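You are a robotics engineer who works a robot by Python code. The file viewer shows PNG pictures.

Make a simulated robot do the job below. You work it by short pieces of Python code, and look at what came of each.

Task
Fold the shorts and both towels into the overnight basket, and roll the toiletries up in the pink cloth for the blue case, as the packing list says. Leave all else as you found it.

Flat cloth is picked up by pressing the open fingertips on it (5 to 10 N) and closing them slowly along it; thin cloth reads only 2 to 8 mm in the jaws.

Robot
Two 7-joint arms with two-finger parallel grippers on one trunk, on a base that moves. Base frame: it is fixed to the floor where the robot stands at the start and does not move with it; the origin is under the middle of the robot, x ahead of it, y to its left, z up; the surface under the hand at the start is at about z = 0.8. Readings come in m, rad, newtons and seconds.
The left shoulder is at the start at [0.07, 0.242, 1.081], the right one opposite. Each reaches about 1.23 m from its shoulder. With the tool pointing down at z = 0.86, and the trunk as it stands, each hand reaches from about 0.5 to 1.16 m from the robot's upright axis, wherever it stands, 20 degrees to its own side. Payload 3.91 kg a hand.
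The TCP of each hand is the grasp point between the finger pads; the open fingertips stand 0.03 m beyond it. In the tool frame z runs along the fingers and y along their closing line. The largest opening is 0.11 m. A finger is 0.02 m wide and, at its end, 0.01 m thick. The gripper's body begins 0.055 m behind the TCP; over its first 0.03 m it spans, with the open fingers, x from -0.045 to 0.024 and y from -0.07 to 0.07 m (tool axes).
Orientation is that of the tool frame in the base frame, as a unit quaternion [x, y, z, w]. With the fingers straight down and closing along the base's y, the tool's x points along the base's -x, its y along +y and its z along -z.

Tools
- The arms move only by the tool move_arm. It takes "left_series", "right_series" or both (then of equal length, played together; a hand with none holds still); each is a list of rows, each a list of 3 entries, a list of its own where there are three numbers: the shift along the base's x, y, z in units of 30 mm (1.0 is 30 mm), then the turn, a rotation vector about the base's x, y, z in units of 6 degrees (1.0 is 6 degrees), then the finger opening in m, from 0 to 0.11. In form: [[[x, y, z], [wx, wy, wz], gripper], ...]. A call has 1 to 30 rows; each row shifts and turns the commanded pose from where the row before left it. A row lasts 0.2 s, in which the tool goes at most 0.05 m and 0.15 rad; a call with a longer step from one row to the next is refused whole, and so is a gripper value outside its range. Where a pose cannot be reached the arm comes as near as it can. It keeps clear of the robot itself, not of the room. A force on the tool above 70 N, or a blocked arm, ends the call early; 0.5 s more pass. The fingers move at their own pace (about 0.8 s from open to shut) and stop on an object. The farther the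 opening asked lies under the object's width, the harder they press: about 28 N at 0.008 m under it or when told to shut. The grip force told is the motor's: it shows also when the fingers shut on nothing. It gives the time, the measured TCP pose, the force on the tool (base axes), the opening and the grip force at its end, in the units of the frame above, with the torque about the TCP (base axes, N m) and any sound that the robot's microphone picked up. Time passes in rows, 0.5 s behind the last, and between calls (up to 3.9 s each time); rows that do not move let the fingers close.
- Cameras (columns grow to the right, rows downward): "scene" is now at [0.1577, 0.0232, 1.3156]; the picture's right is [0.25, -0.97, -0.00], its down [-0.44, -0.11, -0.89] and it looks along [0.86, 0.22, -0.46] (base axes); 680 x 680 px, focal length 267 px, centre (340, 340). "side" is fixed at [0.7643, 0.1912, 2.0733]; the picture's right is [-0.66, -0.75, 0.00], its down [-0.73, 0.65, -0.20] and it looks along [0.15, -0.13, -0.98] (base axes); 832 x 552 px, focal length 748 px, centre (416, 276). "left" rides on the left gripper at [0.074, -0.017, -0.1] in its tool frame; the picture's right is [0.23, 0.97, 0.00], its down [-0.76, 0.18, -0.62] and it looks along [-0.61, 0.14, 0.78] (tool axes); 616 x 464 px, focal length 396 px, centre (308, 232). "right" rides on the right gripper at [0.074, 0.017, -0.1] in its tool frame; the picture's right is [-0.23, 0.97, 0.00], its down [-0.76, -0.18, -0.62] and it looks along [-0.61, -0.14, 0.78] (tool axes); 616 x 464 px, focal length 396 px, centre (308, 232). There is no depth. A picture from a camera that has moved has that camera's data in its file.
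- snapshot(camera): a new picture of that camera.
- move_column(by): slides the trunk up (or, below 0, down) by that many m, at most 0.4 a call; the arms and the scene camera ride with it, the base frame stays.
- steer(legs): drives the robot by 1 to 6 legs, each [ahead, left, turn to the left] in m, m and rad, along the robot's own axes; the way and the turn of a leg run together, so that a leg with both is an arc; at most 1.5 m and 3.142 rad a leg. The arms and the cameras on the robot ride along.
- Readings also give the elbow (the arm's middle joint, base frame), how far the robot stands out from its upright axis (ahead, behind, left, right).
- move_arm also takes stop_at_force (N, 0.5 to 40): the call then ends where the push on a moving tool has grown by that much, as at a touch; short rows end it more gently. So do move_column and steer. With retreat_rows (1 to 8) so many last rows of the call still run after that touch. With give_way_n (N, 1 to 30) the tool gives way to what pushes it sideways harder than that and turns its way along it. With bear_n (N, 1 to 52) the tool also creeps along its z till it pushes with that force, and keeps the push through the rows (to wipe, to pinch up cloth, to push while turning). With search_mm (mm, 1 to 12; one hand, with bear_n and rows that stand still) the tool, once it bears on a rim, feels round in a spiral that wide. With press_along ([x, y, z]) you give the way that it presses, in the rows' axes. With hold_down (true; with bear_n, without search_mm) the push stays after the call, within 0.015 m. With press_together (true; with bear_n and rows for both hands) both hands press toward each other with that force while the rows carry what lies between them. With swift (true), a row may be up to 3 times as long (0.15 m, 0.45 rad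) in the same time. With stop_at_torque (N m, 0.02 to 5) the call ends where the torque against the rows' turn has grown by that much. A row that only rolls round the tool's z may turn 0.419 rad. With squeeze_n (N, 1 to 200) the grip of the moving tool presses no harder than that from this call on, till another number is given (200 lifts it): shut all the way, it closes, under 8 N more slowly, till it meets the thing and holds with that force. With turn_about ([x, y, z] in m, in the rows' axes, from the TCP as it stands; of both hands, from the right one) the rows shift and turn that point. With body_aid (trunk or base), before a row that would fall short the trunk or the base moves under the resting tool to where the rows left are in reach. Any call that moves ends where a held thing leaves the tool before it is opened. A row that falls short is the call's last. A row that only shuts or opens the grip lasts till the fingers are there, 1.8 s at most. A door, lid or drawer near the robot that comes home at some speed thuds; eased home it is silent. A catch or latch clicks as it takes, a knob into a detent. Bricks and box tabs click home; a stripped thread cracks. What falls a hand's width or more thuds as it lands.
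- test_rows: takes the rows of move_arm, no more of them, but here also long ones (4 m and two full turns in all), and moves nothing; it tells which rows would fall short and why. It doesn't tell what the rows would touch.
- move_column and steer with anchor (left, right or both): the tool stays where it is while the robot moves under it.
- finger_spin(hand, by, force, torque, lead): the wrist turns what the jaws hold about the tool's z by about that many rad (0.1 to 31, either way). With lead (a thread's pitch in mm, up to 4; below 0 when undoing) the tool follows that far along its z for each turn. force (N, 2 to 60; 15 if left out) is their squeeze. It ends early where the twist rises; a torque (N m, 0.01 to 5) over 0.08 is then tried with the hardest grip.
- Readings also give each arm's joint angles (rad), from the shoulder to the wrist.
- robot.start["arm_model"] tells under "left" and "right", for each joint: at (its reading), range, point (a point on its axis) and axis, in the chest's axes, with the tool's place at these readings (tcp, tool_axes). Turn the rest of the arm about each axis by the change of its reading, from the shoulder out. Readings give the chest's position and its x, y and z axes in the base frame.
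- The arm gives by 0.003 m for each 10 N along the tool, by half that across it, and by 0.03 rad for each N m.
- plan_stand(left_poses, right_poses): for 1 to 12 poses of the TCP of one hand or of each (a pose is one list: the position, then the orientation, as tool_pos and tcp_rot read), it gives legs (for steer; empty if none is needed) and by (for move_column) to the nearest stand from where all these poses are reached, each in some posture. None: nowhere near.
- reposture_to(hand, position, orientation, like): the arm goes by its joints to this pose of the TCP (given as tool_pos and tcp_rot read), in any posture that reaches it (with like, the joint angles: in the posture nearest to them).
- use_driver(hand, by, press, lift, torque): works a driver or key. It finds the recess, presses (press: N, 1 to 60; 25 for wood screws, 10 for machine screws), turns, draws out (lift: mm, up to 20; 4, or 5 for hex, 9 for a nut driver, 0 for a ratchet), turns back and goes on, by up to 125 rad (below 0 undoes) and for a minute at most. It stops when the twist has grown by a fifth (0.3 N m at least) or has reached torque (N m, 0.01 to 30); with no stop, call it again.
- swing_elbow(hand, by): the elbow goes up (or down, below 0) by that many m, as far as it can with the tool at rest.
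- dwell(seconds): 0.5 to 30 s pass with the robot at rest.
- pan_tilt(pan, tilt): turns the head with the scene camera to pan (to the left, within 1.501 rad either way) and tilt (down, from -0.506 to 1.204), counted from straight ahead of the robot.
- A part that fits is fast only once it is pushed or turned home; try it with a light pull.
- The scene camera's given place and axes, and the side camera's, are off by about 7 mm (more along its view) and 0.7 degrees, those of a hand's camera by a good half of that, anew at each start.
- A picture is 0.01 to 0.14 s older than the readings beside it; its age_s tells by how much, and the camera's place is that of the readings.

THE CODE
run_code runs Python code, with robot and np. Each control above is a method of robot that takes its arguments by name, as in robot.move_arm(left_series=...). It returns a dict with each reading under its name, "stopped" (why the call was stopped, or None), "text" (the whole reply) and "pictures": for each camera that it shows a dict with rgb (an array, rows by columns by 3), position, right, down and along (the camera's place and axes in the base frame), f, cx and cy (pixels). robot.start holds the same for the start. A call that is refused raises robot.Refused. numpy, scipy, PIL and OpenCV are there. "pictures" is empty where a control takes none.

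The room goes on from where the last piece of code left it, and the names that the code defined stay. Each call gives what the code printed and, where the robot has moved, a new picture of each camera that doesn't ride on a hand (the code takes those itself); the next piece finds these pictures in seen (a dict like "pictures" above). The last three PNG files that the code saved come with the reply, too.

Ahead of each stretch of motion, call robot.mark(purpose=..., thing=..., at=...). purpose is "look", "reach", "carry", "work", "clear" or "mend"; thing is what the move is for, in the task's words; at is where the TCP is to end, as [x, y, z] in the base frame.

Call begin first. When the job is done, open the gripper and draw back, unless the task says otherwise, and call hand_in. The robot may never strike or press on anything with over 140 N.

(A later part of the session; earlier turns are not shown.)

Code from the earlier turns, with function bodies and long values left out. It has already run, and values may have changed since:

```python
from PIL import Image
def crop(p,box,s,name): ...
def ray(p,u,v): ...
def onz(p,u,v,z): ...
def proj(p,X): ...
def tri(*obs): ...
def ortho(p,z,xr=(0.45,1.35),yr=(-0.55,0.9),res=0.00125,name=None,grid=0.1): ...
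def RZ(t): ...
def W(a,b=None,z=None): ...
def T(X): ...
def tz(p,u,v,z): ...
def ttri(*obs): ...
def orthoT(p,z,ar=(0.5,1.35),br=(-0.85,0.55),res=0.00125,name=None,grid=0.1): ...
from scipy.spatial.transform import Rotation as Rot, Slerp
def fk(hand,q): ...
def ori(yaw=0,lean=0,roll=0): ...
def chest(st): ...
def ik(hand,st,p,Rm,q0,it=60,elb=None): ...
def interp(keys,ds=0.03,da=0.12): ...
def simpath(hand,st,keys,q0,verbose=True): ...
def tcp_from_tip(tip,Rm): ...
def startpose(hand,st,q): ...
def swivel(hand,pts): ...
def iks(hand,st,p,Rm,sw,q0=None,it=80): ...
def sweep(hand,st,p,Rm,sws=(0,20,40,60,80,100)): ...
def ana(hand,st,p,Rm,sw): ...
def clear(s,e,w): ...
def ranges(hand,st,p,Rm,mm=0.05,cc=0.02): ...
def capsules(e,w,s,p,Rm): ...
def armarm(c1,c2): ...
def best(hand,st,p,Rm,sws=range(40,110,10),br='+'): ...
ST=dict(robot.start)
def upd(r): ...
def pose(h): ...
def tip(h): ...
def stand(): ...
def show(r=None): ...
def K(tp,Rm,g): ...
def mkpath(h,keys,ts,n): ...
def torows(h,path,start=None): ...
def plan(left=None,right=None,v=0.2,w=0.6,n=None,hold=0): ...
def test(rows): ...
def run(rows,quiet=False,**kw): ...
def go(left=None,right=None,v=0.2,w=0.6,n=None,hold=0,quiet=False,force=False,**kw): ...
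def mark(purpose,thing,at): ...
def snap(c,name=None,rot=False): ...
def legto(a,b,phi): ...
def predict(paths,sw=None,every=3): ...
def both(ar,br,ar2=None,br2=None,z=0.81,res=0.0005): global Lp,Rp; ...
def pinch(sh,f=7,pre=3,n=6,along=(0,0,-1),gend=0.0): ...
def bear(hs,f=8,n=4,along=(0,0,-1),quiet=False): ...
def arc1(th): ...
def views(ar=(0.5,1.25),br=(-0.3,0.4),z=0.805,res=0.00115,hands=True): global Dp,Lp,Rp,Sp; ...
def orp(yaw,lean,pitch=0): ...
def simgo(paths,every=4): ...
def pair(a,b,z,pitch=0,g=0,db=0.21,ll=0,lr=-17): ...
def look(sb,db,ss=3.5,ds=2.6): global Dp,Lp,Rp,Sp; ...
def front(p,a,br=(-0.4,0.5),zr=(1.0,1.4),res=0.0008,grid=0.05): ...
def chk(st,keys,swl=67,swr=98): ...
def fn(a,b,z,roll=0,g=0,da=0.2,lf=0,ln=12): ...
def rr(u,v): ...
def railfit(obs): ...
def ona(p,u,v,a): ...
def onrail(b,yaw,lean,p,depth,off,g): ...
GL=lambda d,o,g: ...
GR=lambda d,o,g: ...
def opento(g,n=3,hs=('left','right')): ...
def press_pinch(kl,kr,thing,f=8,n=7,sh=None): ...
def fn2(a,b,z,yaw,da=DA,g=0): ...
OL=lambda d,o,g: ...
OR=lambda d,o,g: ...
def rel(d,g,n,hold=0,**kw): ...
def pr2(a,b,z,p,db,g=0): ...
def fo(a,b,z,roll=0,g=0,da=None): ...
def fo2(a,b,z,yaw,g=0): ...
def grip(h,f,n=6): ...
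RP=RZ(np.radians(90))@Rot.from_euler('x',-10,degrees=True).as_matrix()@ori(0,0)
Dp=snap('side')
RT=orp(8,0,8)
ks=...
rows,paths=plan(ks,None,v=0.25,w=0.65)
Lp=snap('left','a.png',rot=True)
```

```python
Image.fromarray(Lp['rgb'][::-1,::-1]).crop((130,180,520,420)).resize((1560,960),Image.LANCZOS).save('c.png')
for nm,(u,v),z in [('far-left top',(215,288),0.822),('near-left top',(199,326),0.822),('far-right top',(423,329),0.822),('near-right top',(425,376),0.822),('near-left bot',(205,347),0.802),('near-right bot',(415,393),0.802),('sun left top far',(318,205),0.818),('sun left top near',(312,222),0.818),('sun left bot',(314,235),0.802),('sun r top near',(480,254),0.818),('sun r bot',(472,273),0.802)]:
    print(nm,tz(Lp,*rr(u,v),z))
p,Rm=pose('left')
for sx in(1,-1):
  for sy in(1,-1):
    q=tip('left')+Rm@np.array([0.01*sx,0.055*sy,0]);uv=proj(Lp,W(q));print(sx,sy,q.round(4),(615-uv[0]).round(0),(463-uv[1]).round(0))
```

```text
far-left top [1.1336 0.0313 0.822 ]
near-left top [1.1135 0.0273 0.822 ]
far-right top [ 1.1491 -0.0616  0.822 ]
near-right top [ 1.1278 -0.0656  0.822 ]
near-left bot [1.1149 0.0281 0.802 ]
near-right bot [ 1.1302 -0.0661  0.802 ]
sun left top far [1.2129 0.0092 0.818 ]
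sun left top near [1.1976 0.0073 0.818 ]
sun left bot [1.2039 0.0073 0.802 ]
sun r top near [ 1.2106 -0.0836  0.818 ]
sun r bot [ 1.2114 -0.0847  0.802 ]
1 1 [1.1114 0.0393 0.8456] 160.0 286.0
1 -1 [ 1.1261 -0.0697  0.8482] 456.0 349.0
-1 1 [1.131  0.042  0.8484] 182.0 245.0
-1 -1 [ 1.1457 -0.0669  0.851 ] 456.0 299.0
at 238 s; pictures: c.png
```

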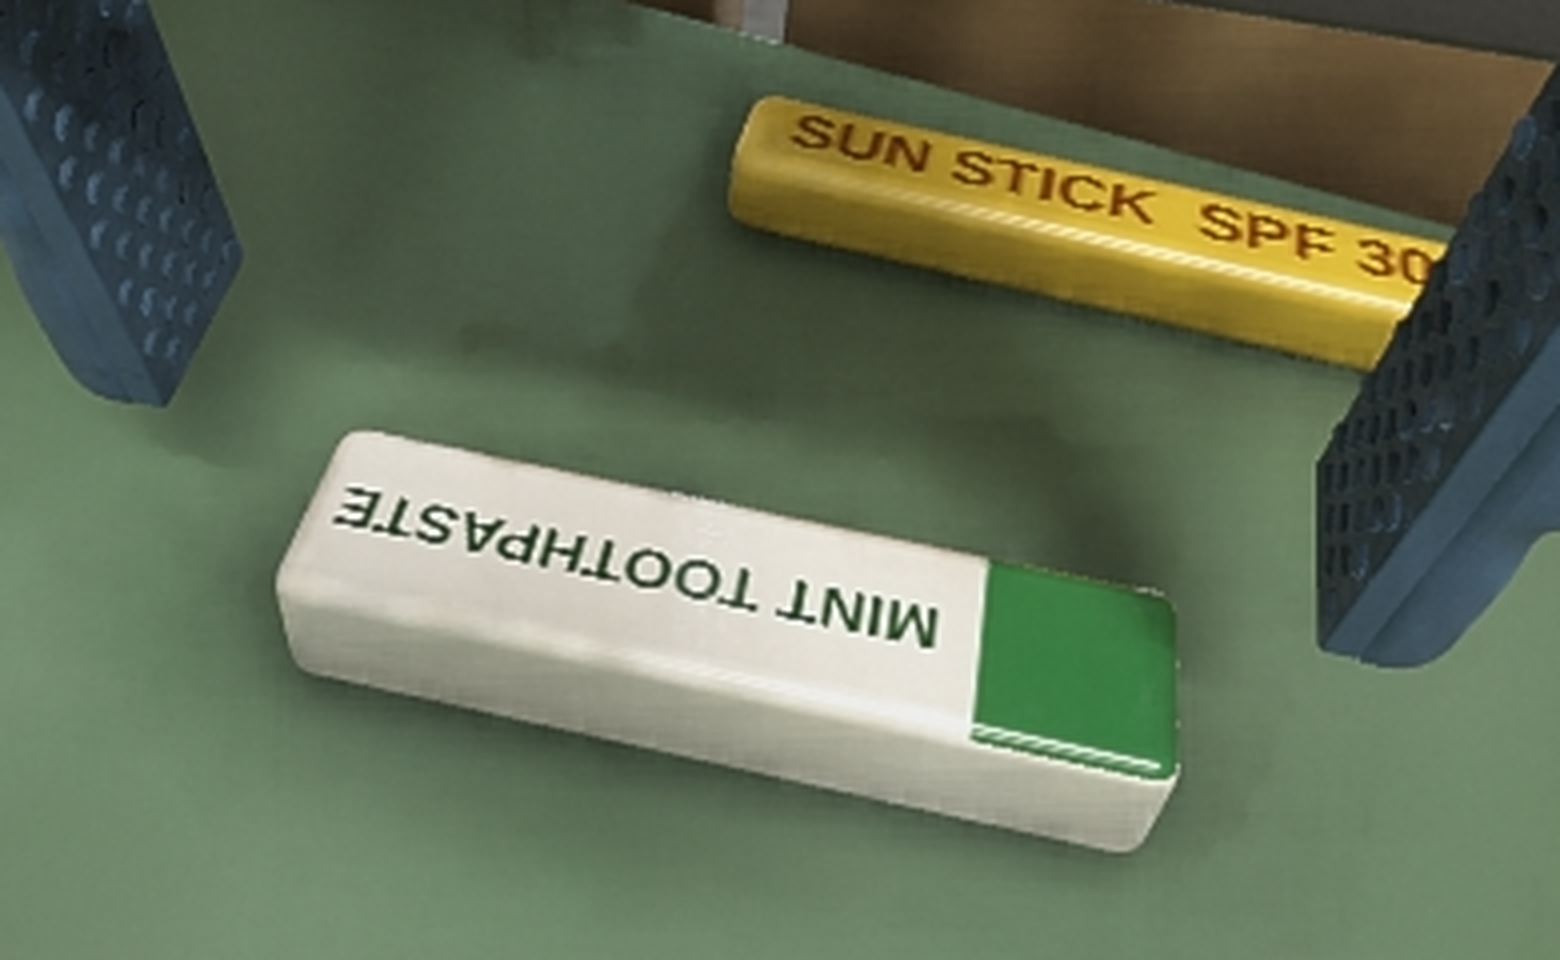

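```python
RT=orp(9,0,8)
mark('reach','toothpaste',[1.128,-0.0145,0.838])
r=go([K([1.1315,-0.0145,0.83],RT,0.11),K([1.132,-0.0145,0.808],RT,0.11)],None,v=0.05,stop_at_force=4)
if not r['stopped']:
    grip('left',6,5)
Lp=snap('left','a.png',rot=True)
```

```text
stopped: None t 239.8 ["left joints allow a turn about the tool's z of: [0.524, -5.585]"]
l tip [ 1.132  -0.0147  0.808 ] z [ 0.14 -0.   -0.99] x [-0.98 -0.16 -0.13] w 0.1101 gf 0.1 F [0.5 0.5 0.6] 
   elb [0.69 0.15 1.29] sw 66 q [ 1.4   0.58 -2.02  1.07 -1.51  0.9  -2.46]
r tip [ 0.685 -0.623  0.976] z [-0.03  0.17 -0.98] x [-0.17  0.97  0.18] w 0.0418 gf 0.1 F [-0.4 -0.2  0.4] 
   elb [ 0.47 -1.09  1.35] sw 80 q [ 1.5   1.18 -1.92  2.31 -1.8   1.13 -0.6 ]
stand (np.float64(0.161), np.float64(-0.358), np.float64(0.1), 0.302)
stopped: None t 242.0 ["left joints allow a turn about the tool's z of: [0.524, -5.585]"]
l tip [ 1.132  -0.0148  0.8083] z [ 0.14  0.   -0.99] x [-0.98 -0.16 -0.14] w 0.0997 gf 5.1 F [0.7 0.7 1.2] 
   elb [0.69 0.15 1.29] sw 66 q [ 1.4   0.58 -2.02  1.07 -1.51  0.9  -2.45]
r tip [ 0.6849 -0.623   0.976 ] z [-0.03  0.17 -0.98] x [-0.17  0.97  0.18] w 0.0418 gf 0.1 F [-0.4 -0.2  0.5] 
   elb [ 0.47 -1.09  1.35] sw 80 q [ 1.5   1.18 -1.92  2.31 -1.8   1.13 -0.6 ]
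stand (np.float64(0.161), np.float64(-0.358), np.float64(0.1), 0.301)
at 242 s; pictures: scene, side, a.png
```

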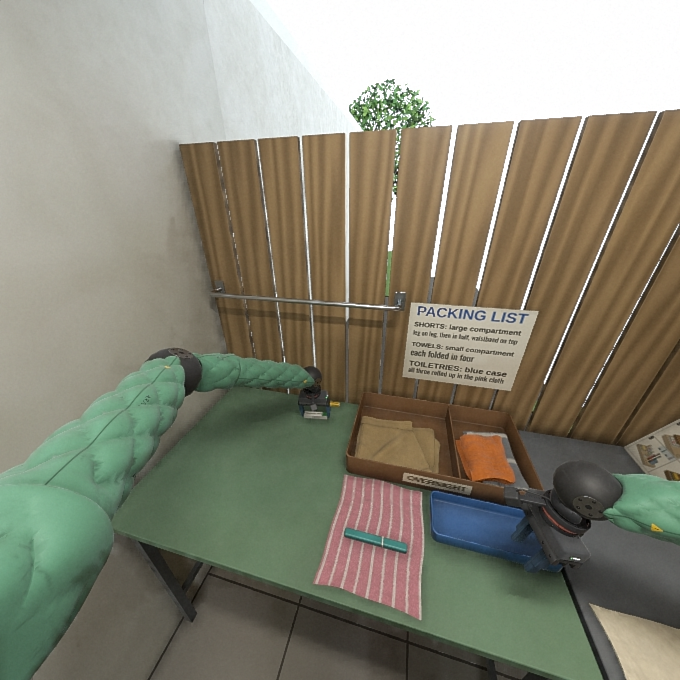

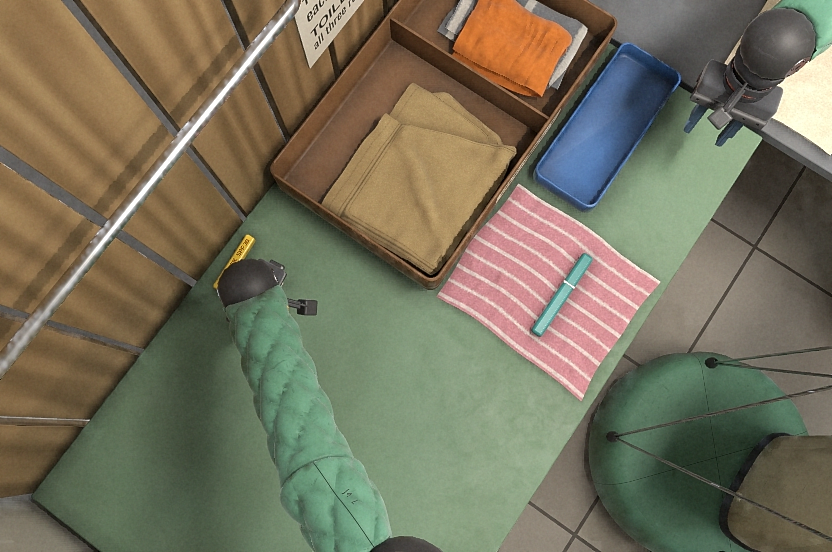

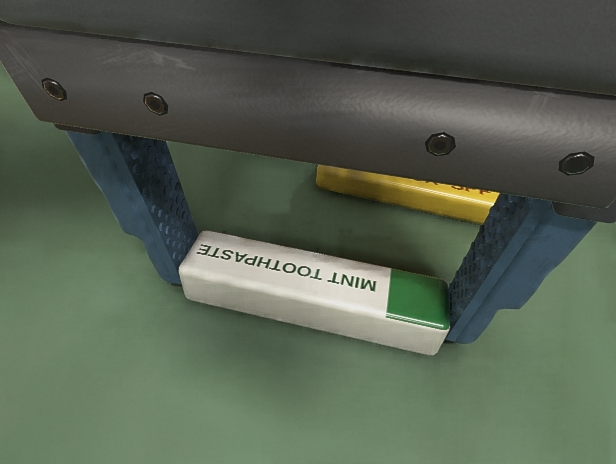

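```python
RT0=Rot.from_euler('z',-9,degrees=True).as_matrix()@RT
ks=[K([1.125,-0.016,0.85],RT,0.0),K([0.97,-0.06,0.91],RT,0.0),K([0.80,-0.22,0.91],RT0,0.0),K([0.745,-0.315,0.865],RT0,0.0),K([0.743,-0.322,0.828],RT0,0.0)]
rows,paths=plan(ks,None,v=0.2,w=0.65);print(len(rows['left']),test(rows));predict(paths)
mark('carry','toothpaste',[0.739,-0.322,0.858])
r=go(ks,None,v=0.2,w=0.65)
Lp=snap('left','a.png',rot=True)
```

```text
17 every row is in reach
 0 | l m0.54 e[0.7  0.15 1.3 ] c0.18 | r m0.22 e[ 0.47 -1.09  1.35] c0.32 aa 0.32
 3 | l m0.49 e[0.67 0.2  1.35] c0.18 | r m0.22 e[ 0.47 -1.09  1.35] c0.32 aa 0.32
 6 | l m0.41 e[0.63 0.25 1.39] c0.13 | r m0.22 e[ 0.47 -1.09  1.35] c0.32 aa 0.32
 9 | l m0.36 e[0.65 0.23 1.39] c0.15 | r m0.22 e[ 0.47 -1.09  1.35] c0.32 aa 0.32
12 | l m0.34 e[0.7  0.17 1.39] c0.22 | r m0.22 e[ 0.47 -1.09  1.35] c0.32 aa 0.24
15 | l m0.32 e[0.73 0.1  1.35] c0.19 | r m0.22 e[ 0.47 -1.09  1.35] c0.32 aa 0.18
16 | l m0.31 e[0.74 0.09 1.34] c0.17 | r m0.22 e[ 0.47 -1.09  1.35] c0.32 aa 0.18
stopped: None t 245.8 ["left joints allow a turn about the tool's z of: [1.92, -5.411]"]
l tip [ 0.7427 -0.3214  0.8277] z [ 0.14 -0.02 -0.99] x [-0.99 -0.   -0.14] w 0.0997 gf 4.9 F [0.6 0.7 0.3] 
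   elb [0.71 0.12 1.3 ] sw 73 q [ 1.44  0.5  -2.14  2.04 -2.16  1.08 -1.39]
r tip [ 0.6852 -0.6231  0.976 ] z [-0.03  0.17 -0.98] x [-0.17  0.97  0.18] w 0.0418 gf 0.0 F [ 0.  -0.4  0. ] 
   elb [ 0.47 -1.09  1.35] sw 80 q [ 1.5   1.18 -1.92  2.31 -1.79  1.13 -0.59]
stand (np.float64(0.161), np.float64(-0.358), np.float64(0.1), 0.302)
at 246 s; pictures: scene, side, a.png
```

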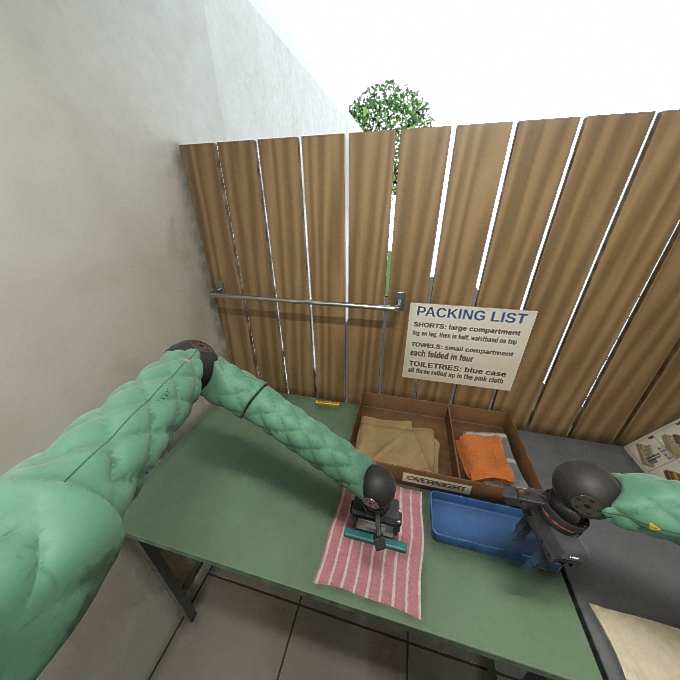

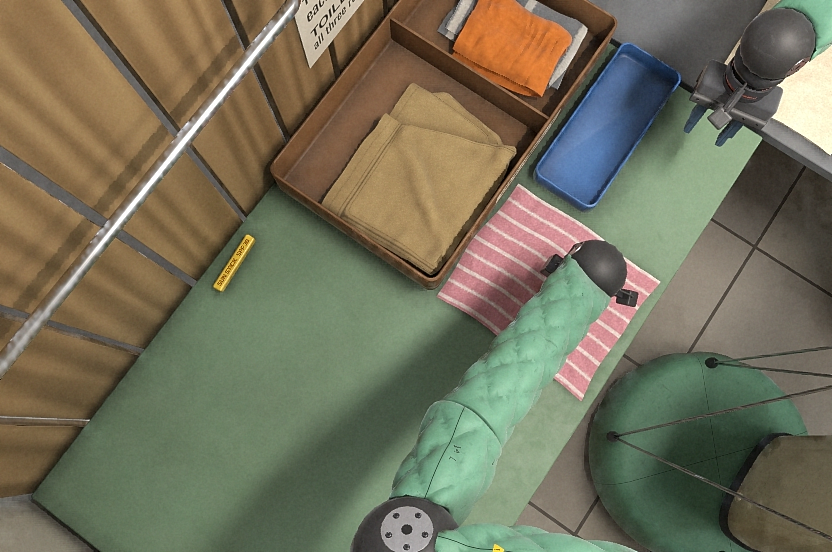

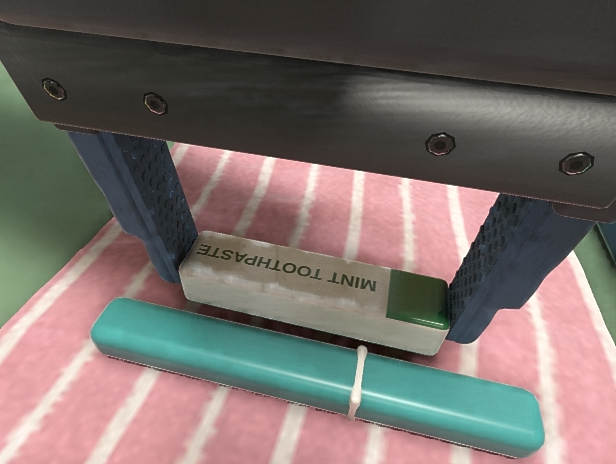

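```python
for nm,(u,v),z in [('brush far-left top',(130,298),0.818),('brush far-right top',(525,386),0.818),('brush near-left bot',(108,356),0.806),('brush near-right bot',(525,457),0.806),('paste near-left bot',(187,299),0.8215),('paste near-right bot',(436,354),0.8215),('paste near-left top',(179,269),0.8415),('paste near-right top',(448,329),0.8415),('paste far-left top',(201,231),0.8415),('paste far-right top',(446,282),0.8415)]:
    print(nm,tz(Lp,*rr(u,v),z))
```

```text
brush far-left top [ 0.7294 -0.2538  0.818 ]
brush far-right top [ 0.7306 -0.4023  0.818 ]
brush near-left bot [ 0.7103 -0.2525  0.806 ]
brush near-right bot [ 0.7119 -0.4042  0.806 ]
paste near-left bot [ 0.7325 -0.277   0.8215]
paste near-right bot [ 0.733  -0.3711  0.8215]
paste near-left top [ 0.7307 -0.2784  0.8415]
paste near-right top [ 0.73   -0.3695  0.8415]
paste far-left top [ 0.7503 -0.2778  0.8415]
paste far-right top [ 0.7494 -0.3693  0.8415]
at 246 s; pictures: none, as the robot has not moved
```

```python
mark('carry','toothpaste',[0.739,-0.322,0.84])
r=go([K([0.7442,-0.3235,0.818],RT0,0.0),K([0.7436,-0.3235,0.8102],RT0,0.0)],None,v=0.04,stop_at_force=4,hold=1)
Lp=snap('left','c.png',rot=True)
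RS=orp(95,0,20)
ks=[K([0.742,-0.322,0.86],RT0,0.11),K([0.80,-0.22,0.925],orp(25,0,12),0.08),K([1.02,-0.08,0.92],orp(72,0,18),0.05),K([1.17,-0.042,0.875],RS,0.04),K([1.2,-0.040,0.842],RS,0.04)]
rows,paths=plan(ks,None,v=0.22,w=0.65);print(len(rows['left']),test(rows));predict(paths)
```

```text
stopped: stopped in row 2 (left hand): the force on the tool changed by as much as was asked; the commanded pose now lies on the row's line, as far along as the tool got t 246.8 ["left joints allow a turn about the tool's z of: [1.92, -5.411]", "stopped in row 2 (left hand): the force on the tool changed by as much as was asked; the commanded pose now lies on the row's line, as far along as the tool got"]
l tip [ 0.7435 -0.322   0.8267] z [ 0.14 -0.02 -0.99] x [-0.99 -0.   -0.14] w 0.0998 gf 5.1 F [0.4 0.9 0.2] 
   elb [0.71 0.12 1.3 ] sw 73 q [ 1.44  0.51 -2.14  2.04 -2.17  1.07 -1.39]
r tip [ 0.685 -0.623  0.976] z [-0.03  0.17 -0.98] x [-0.17  0.97  0.18] w 0.0418 gf 0.0 F [ 0.  -0.3 -0.1] 
   elb [ 0.47 -1.09  1.35] sw 80 q [ 1.5   1.18 -1.92  2.31 -1.79  1.13 -0.59]
stand (np.float64(0.161), np.float64(-0.358), np.float64(0.1), 0.301)
17 every row is in reach
 0 | l m0.43 e[0.72 0.12 1.32] c0.20 | r m0.22 e[ 0.47 -1.09  1.35] c0.32 aa 0.17
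 3 | l m0.40 e[0.69 0.18 1.35] c0.20 | r m0.22 e[ 0.47 -1.09  1.35] c0.32 aa 0.23
 6 | l m0.49 e[0.64 0.25 1.36] c0.14 | r m0.22 e[ 0.47 -1.09  1.35] c0.32 aa 0.31
 9 | l m0.56 e[0.63 0.26 1.35] c0.13 | r m0.22 e[ 0.47 -1.09  1.35] c0.32 aa 0.32
12 | l m0.62 e[0.66 0.22 1.33] c0.17 | r m0.22 e[ 0.47 -1.09  1.35] c0.32 aa 0.32
15 | l m0.67 e[0.7  0.15 1.28] c0.19 | r m0.22 e[ 0.47 -1.09  1.35] c0.32 aa 0.32
16 | l m0.68 e[0.71 0.13 1.27] c0.17 | r m0.22 e[ 0.47 -1.09  1.35] c0.32 aa 0.32
at 247 s; pictures: scene, side, c.png
```

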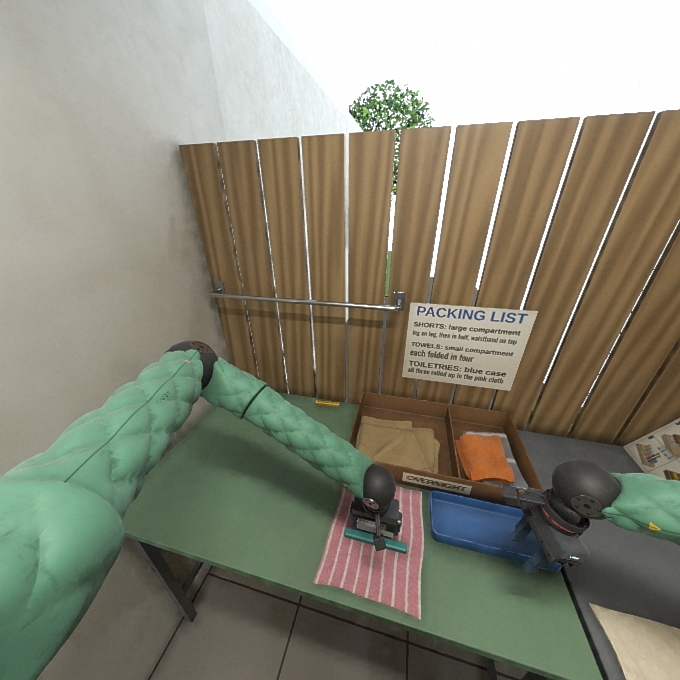

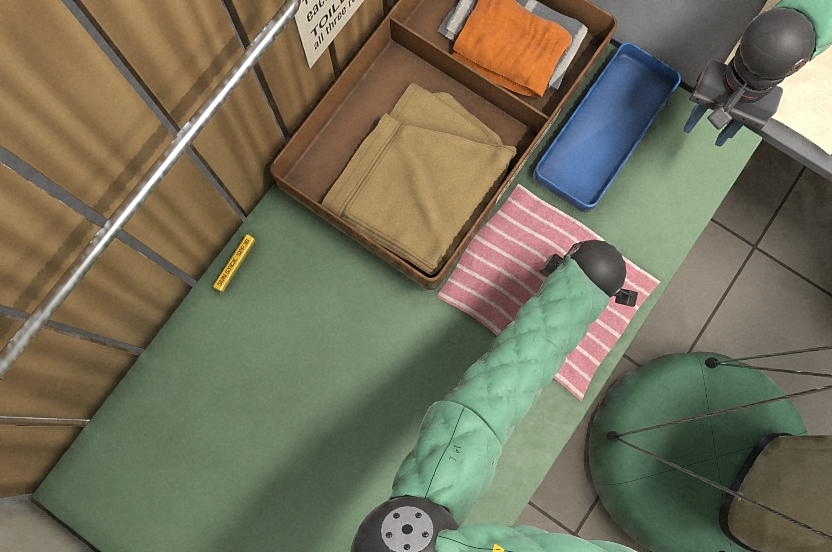

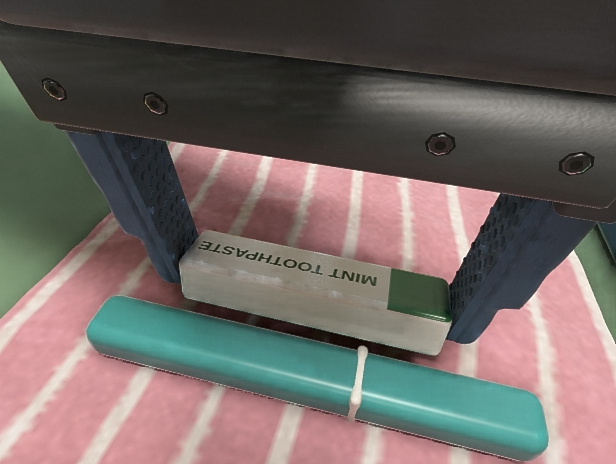

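```python
Image.fromarray(Lp['rgb'][::-1,::-1]).crop((70,200,570,464)).resize((1500,792),Image.LANCZOS).save('c.png')
for nm,(u,v),z in [('brush far-left top',(124,296),0.818),('brush far-right top',(530,388),0.818),('ring far',(362,347),0.819),('ring near',(352,419),0.806)]:
    print(nm,tz(Lp,*rr(u,v),z))
Sp=snap('scene');crop(Sp,(330,490,430,570),10,'b.png')
```

```text
brush far-left top [ 0.7299 -0.2524  0.818 ]
brush far-right top [ 0.7308 -0.4042  0.818 ]
ring far [ 0.731  -0.3459  0.819 ]
ring near [ 0.7105 -0.3469  0.806 ]
at 247 s; pictures: c.png, b.png
```

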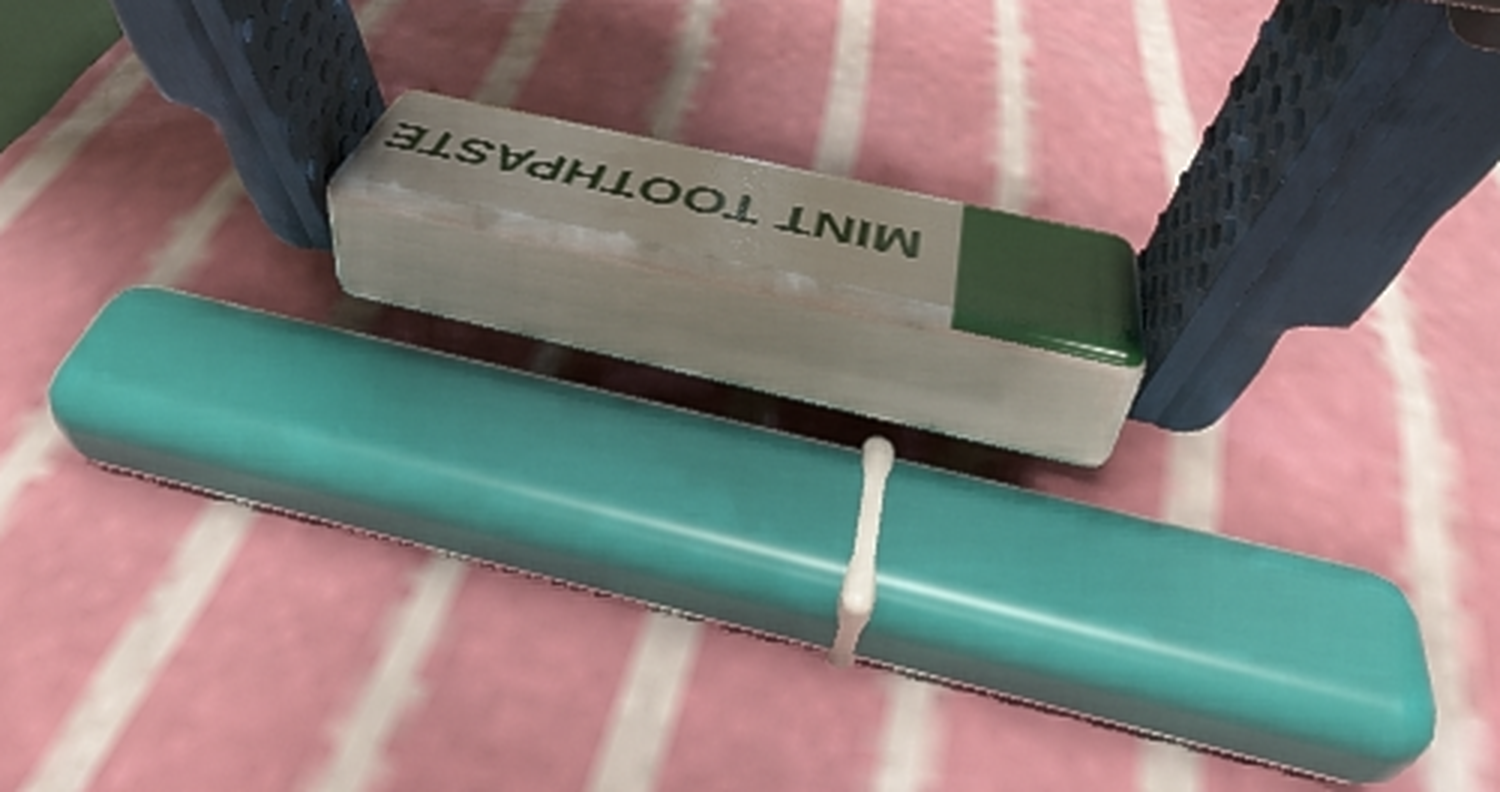

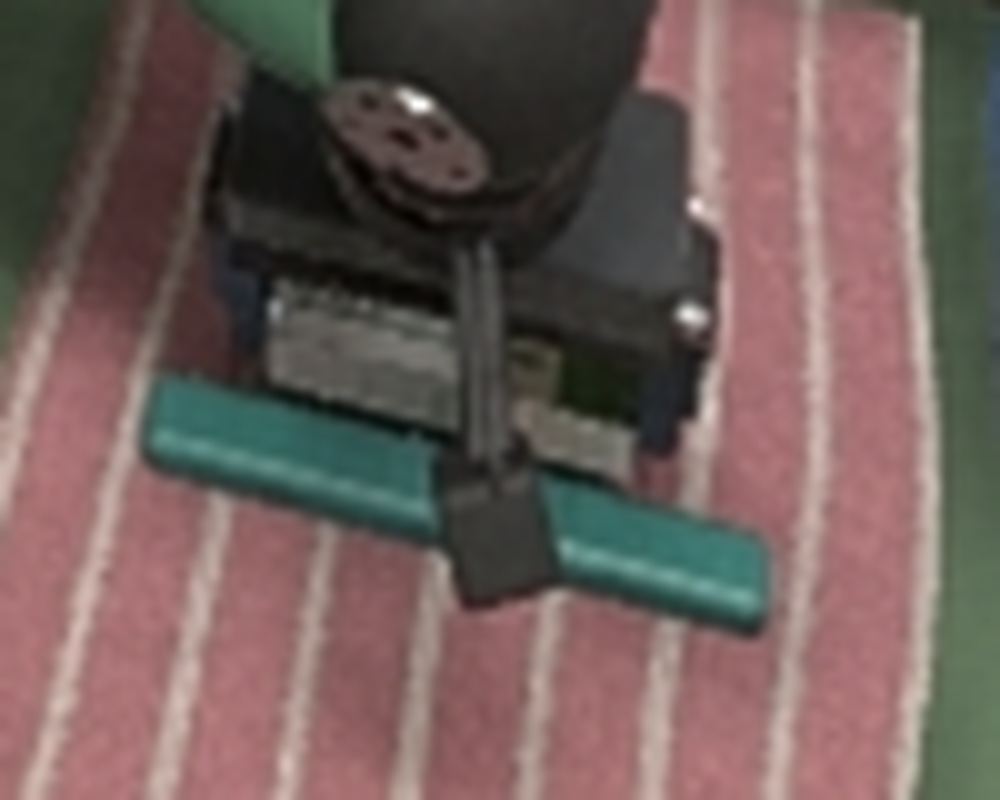

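```python
mark('carry','toothpaste',[0.741,-0.322,0.84])
r=go([K([0.748,-0.3235,0.8255],RT0,0.0),K([0.748,-0.3235,0.814],RT0,0.0),K([0.7455,-0.3235,0.8108],RT0,0.0)],None,v=0.025,stop_at_force=4,hold=1)
Lp=snap('left','a.png',rot=True)
```

```text
stopped: None t 248.9 ["left joints allow a turn about the tool's z of: [1.92, -5.411]"]
l tip [ 0.7459 -0.325   0.8104] z [ 0.14 -0.02 -0.99] x [-0.99 -0.   -0.14] w 0.0998 gf 4.9 F [0.5 1.  0.6] 
   elb [0.71 0.11 1.29] sw 73 q [ 1.42  0.49 -2.14  2.   -2.18  1.06 -1.39]
r tip [ 0.685  -0.6231  0.976 ] z [-0.03  0.17 -0.98] x [-0.17  0.97  0.18] w 0.0418 gf 0.1 F [ 0.1 -0.2  0. ] 
   elb [ 0.47 -1.09  1.35] sw 79 q [ 1.5   1.18 -1.92  2.31 -1.79  1.13 -0.59]
stand (np.float64(0.161), np.float64(-0.358), np.float64(0.1), 0.301)
at 249 s; pictures: scene, side, a.png
```

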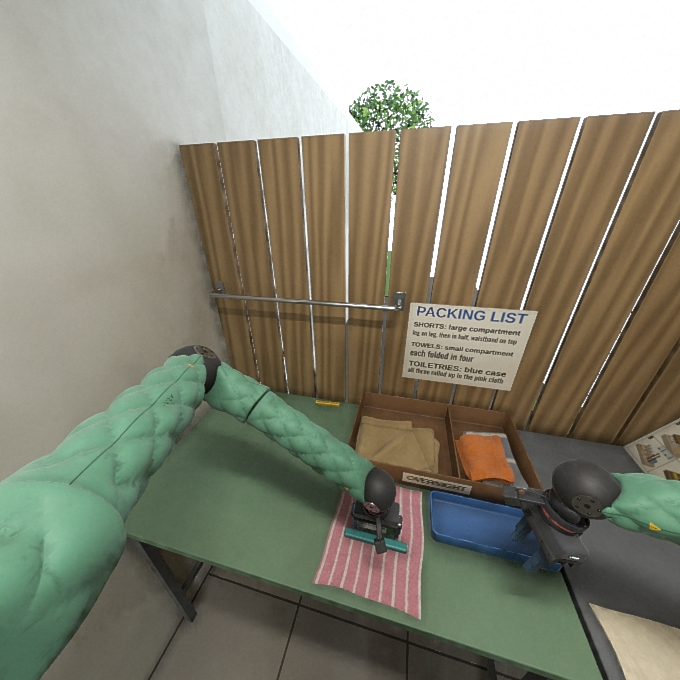

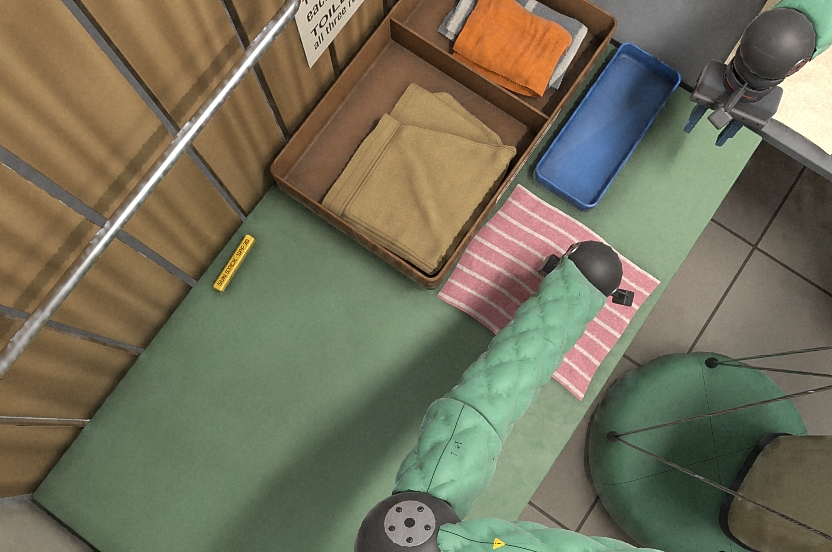

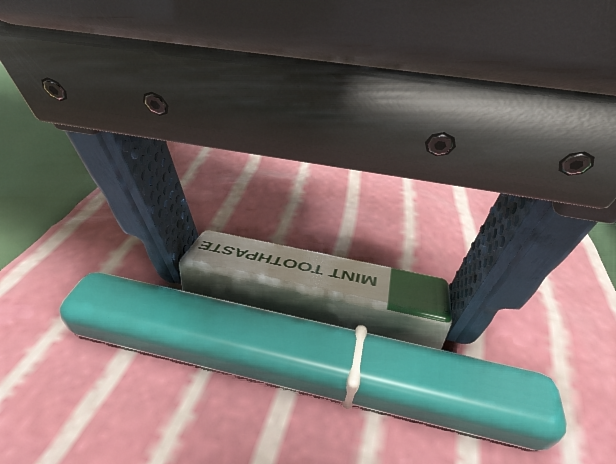

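```python
mark('clear','toothpaste',[0.742,-0.324,0.89])
opento(0.11,2,('left',))
ks=[K([0.746,-0.324,0.85],RT0,0.11),K([0.80,-0.22,0.925],orp(25,0,12),0.08),K([1.02,-0.08,0.92],orp(72,0,18),0.045),K([1.17,-0.042,0.875],RS,0.034),K([1.2,-0.040,0.842],RS,0.034)]
mark('reach','sun stick',[1.19,-0.04,0.87])
r=go(ks,None,v=0.22,w=0.65)
Lp=snap('left','a.png',rot=True)
Dp=snap('side');crop(Dp,(170,195,330,350),6,'c.png')
Sp=snap('scene');crop(Sp,(330,490,430,570),10,'b.png')
```

```text
stopped: None t 253.9 ["left joints allow a turn about the tool's z of: [2.094, -4.014]"]
l tip [ 1.1988 -0.0385  0.8422] z [ 0.35 -0.   -0.94] x [ 0.08 -1.    0.03] w 0.0558 gf 0.1 F [1.7 2.2 0.1] 
   elb [0.69 0.14 1.26] sw 77 q [ 1.33  0.56 -1.81  1.03 -1.78  0.84 -0.87]
r tip [ 0.6844 -0.6228  0.9763] z [-0.03  0.17 -0.98] x [-0.17  0.97  0.18] w 0.0418 gf 0.1 F [-0.3 -0.2  0. ] 
   elb [ 0.47 -1.09  1.35] sw 79 q [ 1.49  1.18 -1.93  2.31 -1.8   1.13 -0.59]
stand (np.float64(0.161), np.float64(-0.358), np.float64(0.1), 0.302)
at 255 s; pictures: scene, side, a.png, c.png, b.png
```

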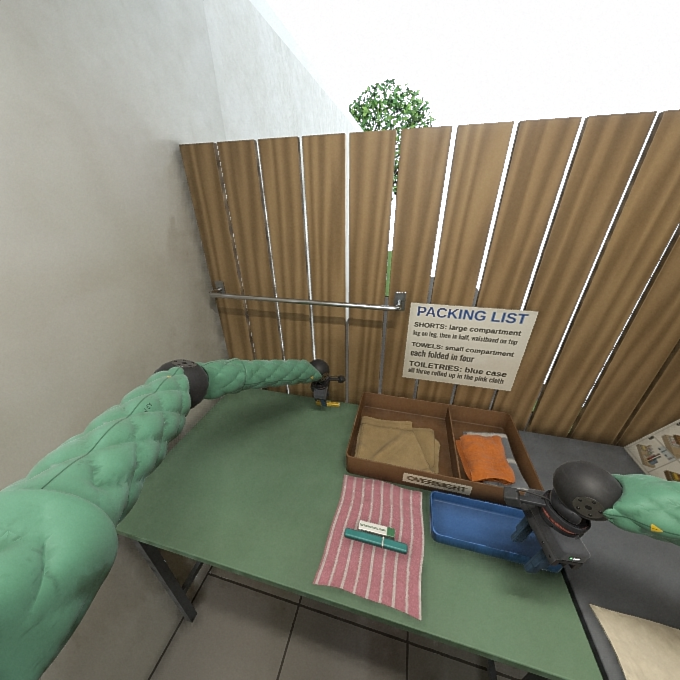

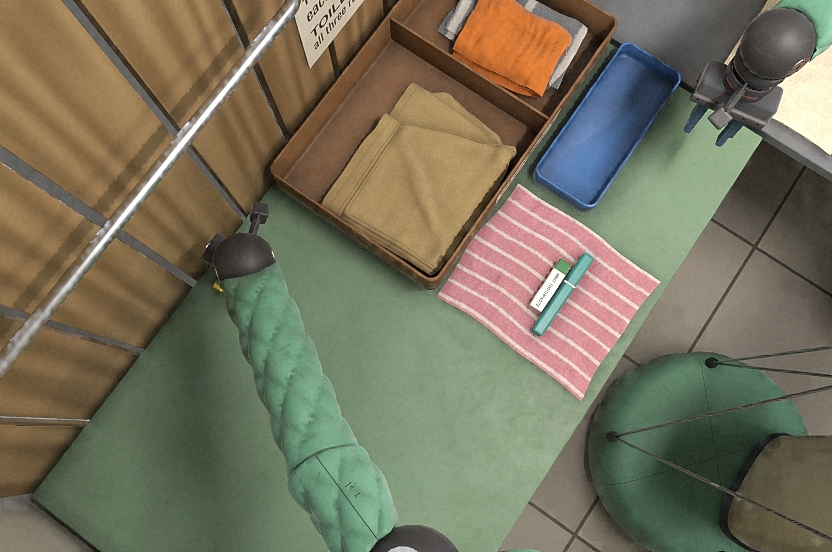

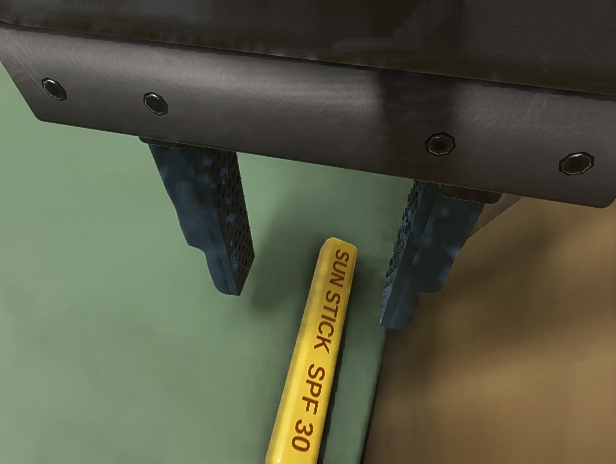

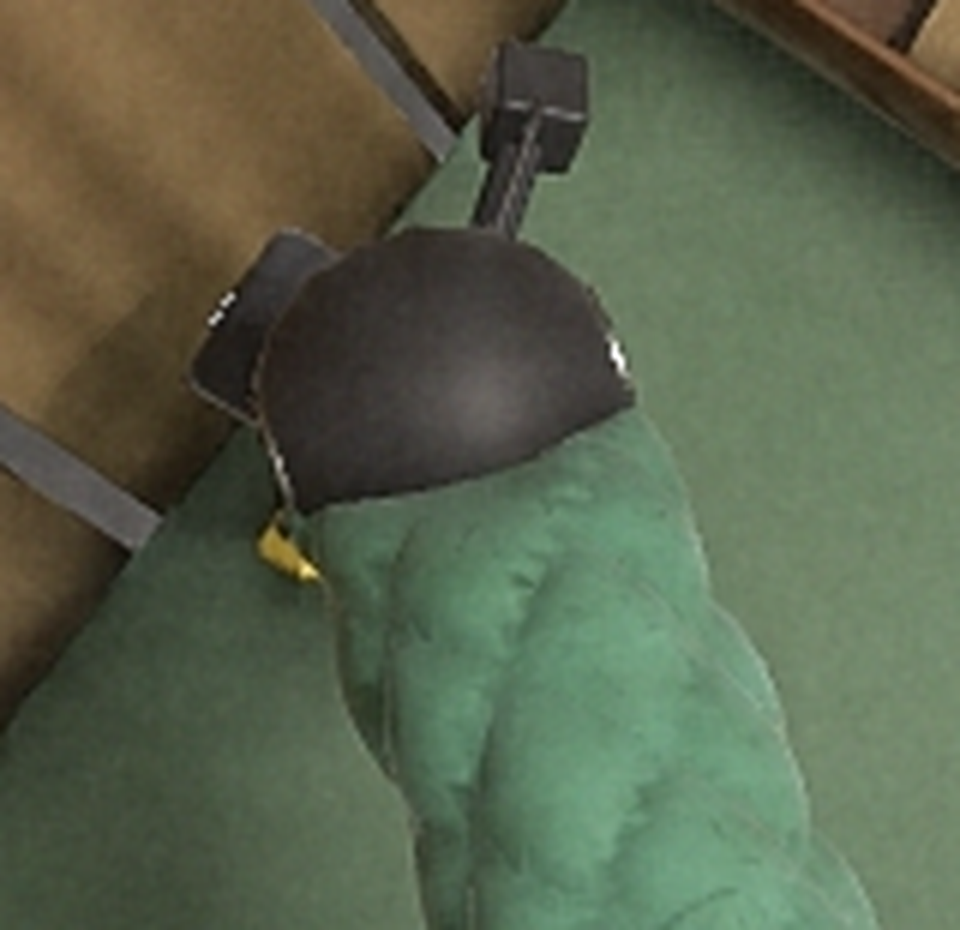

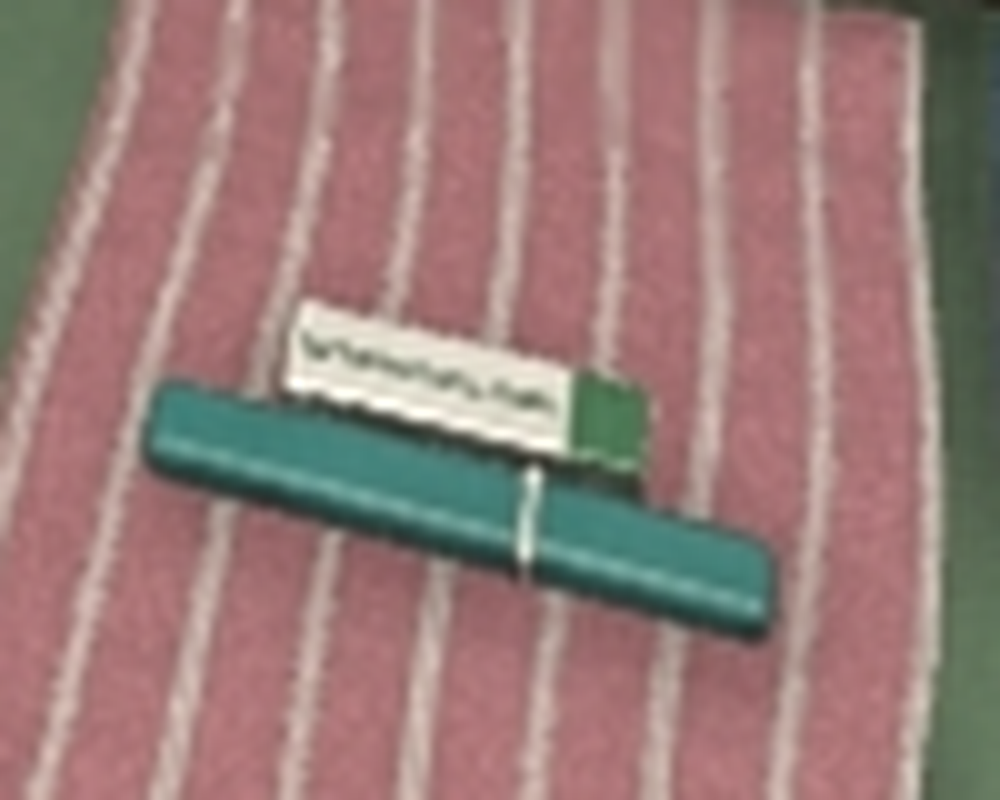

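```python
Lp=snap('left','a.png',rot=True);Dp=snap('side');Sp=snap('scene')
r=robot.snapshot(camera='left');print({k:r[k] for k in r if 'width' in k})
for nm,(u,v),z in [('far top left end',(357,250),0.818),('far top @464',(317,463),0.818),('near bot left',(320,248),0.803),('near bot @464',(266,463),0.803),('end',(340,238),0.816),('fence1',(386,340),0.802),('fence2',(365,460),0.802)]:
    print(nm,tz(Lp,*rr(u,v),z))
p,Rm=pose('left')
for d in(0.055,0.085,0.11):
    z=(p-d*Rm[:,2]-0.06*Rm[:,1]*np.sign(-Rm[0,1]))[2]
    print(d,z.round(3),tz(Dp,170+187/6,195+380/6,z),tz(Dp,170+280/6,195+228/6,z), (p-d*Rm[:,2]).round(3))
print(tz(Dp,170+130/6,195+555/6,0.802),tz(Dp,170+455/6,195+145/6,0.802))
crop(Sp,(290,345,370,425),12,'b.png')
```

```text
{}
far top left end [1.2209 0.0076 0.818 ]
far top @464 [ 1.23   -0.0872  0.818 ]
near bot left [1.2054 0.0093 0.803 ]
near bot @464 [ 1.2156 -0.0919  0.803 ]
end [1.2111 0.0112 0.816 ]
fence1 [ 1.253  -0.0223  0.802 ]
fence2 [ 1.255  -0.0764  0.802 ]
0.055 0.943 [ 1.2111 -0.0166  0.9426] [ 1.2164 -0.0624  0.9426] [ 1.169 -0.038  0.922]
0.085 0.971 [ 1.2006 -0.016   0.9707] [ 1.2058 -0.0607  0.9707] [ 1.159 -0.038  0.95 ]
0.11 0.994 [ 1.1918 -0.0155  0.9942] [ 1.1969 -0.0592  0.9942] [ 1.15  -0.038  0.974]
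[1.2451 0.0306 0.802 ] [ 1.243  -0.1205  0.802 ]
at 255 s; pictures: a.png, b.png
```

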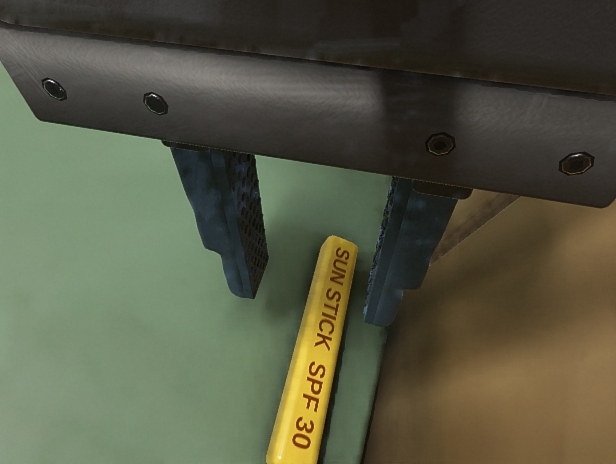

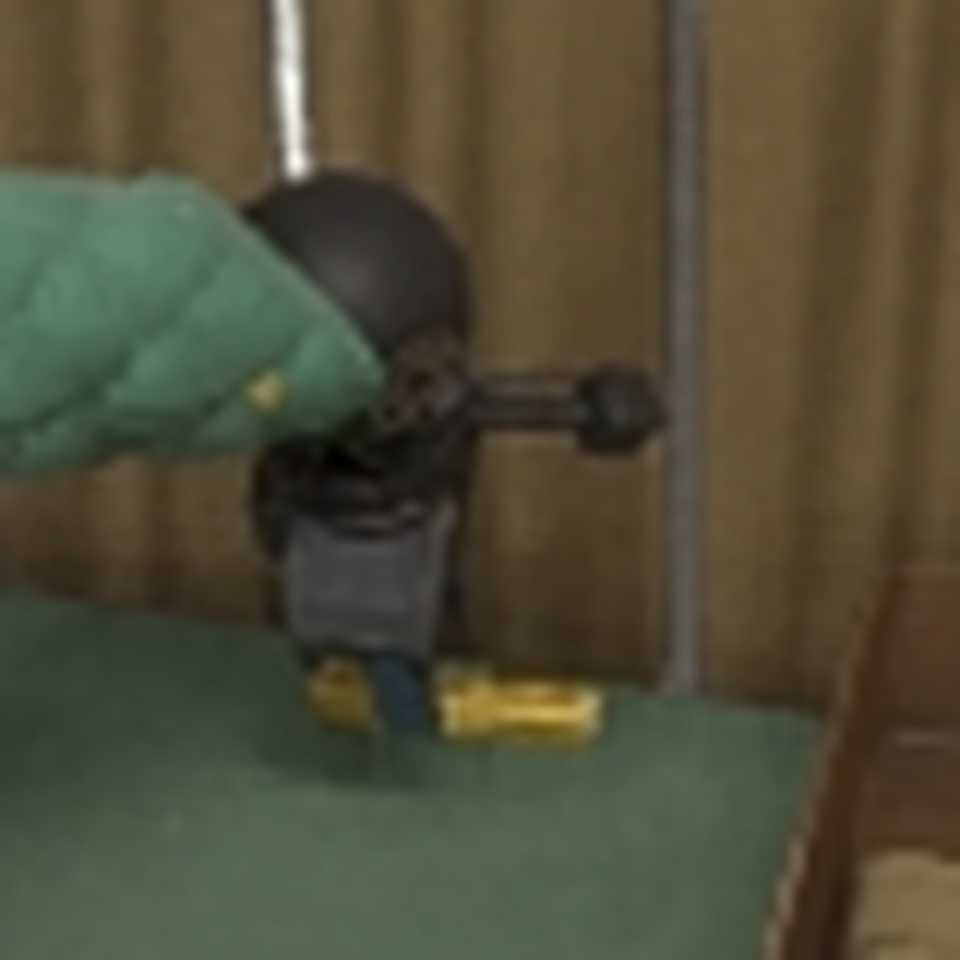

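```python
mark('reach','sun stick',[1.205,-0.042,0.84])
RS=orp(95.5,0,19)
r=go([K([1.2125,-0.043,0.826],RS,0.03),K([1.2155,-0.0435,0.8115],RS,0.03)],None,v=0.04,stop_at_force=4)
if not r['stopped']:
    r=run({'left':[[[0,0,-0.03],[0,0,0],0.0]]*2+[[[0,0,0],[0,0,0],0.0]]*3},squeeze_n=7)
Lp=snap('left','a.png',rot=True)
```

```text
stopped: None t 257.2 ["left joints allow a turn about the tool's z of: [1.92, -4.014]"]
l tip [ 1.2162 -0.044   0.8107] z [ 0.32 -0.   -0.95] x [ 0.09 -1.    0.03] w 0.029 gf 0.1 F [1.5 1.6 0.5] 
   elb [0.7  0.1  1.24] sw 78 q [ 1.28  0.49 -1.78  0.87 -1.73  0.84 -0.96]
r tip [ 0.6849 -0.6231  0.9761] z [-0.03  0.17 -0.98] x [-0.17  0.97  0.18] w 0.0418 gf 0.0 F [-0.3 -0.3  0.1] 
   elb [ 0.47 -1.09  1.35] sw 79 q [ 1.49  1.18 -1.93  2.31 -1.8   1.13 -0.6 ]
stand (np.float64(0.161), np.float64(-0.358), np.float64(0.1), 0.302)
stopped: None t 259.2 ["left joints allow a turn about the tool's z of: [1.92, -4.014]"]
l tip [ 1.2159 -0.0436  0.8107] z [ 0.32  0.   -0.95] x [ 0.09 -1.    0.03] w 0.0189 gf 5.6 F [1.5 1.8 3. ] 
   elb [0.7  0.1  1.24] sw 78 q [ 1.28  0.49 -1.78  0.87 -1.73  0.84 -0.96]
r tip [ 0.6849 -0.6231  0.976 ] z [-0.03  0.17 -0.98] x [-0.17  0.97  0.18] w 0.0418 gf 0.1 F [-0.2 -0.4  0.1] 
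   elb [ 0.47 -1.09  1.35] sw 79 q [ 1.49  1.18 -1.93  2.31 -1.8   1.13 -0.6 ]
stand (np.float64(0.161), np.float64(-0.358), np.float64(0.1), 0.302)
at 259 s; pictures: scene, side, a.png
```

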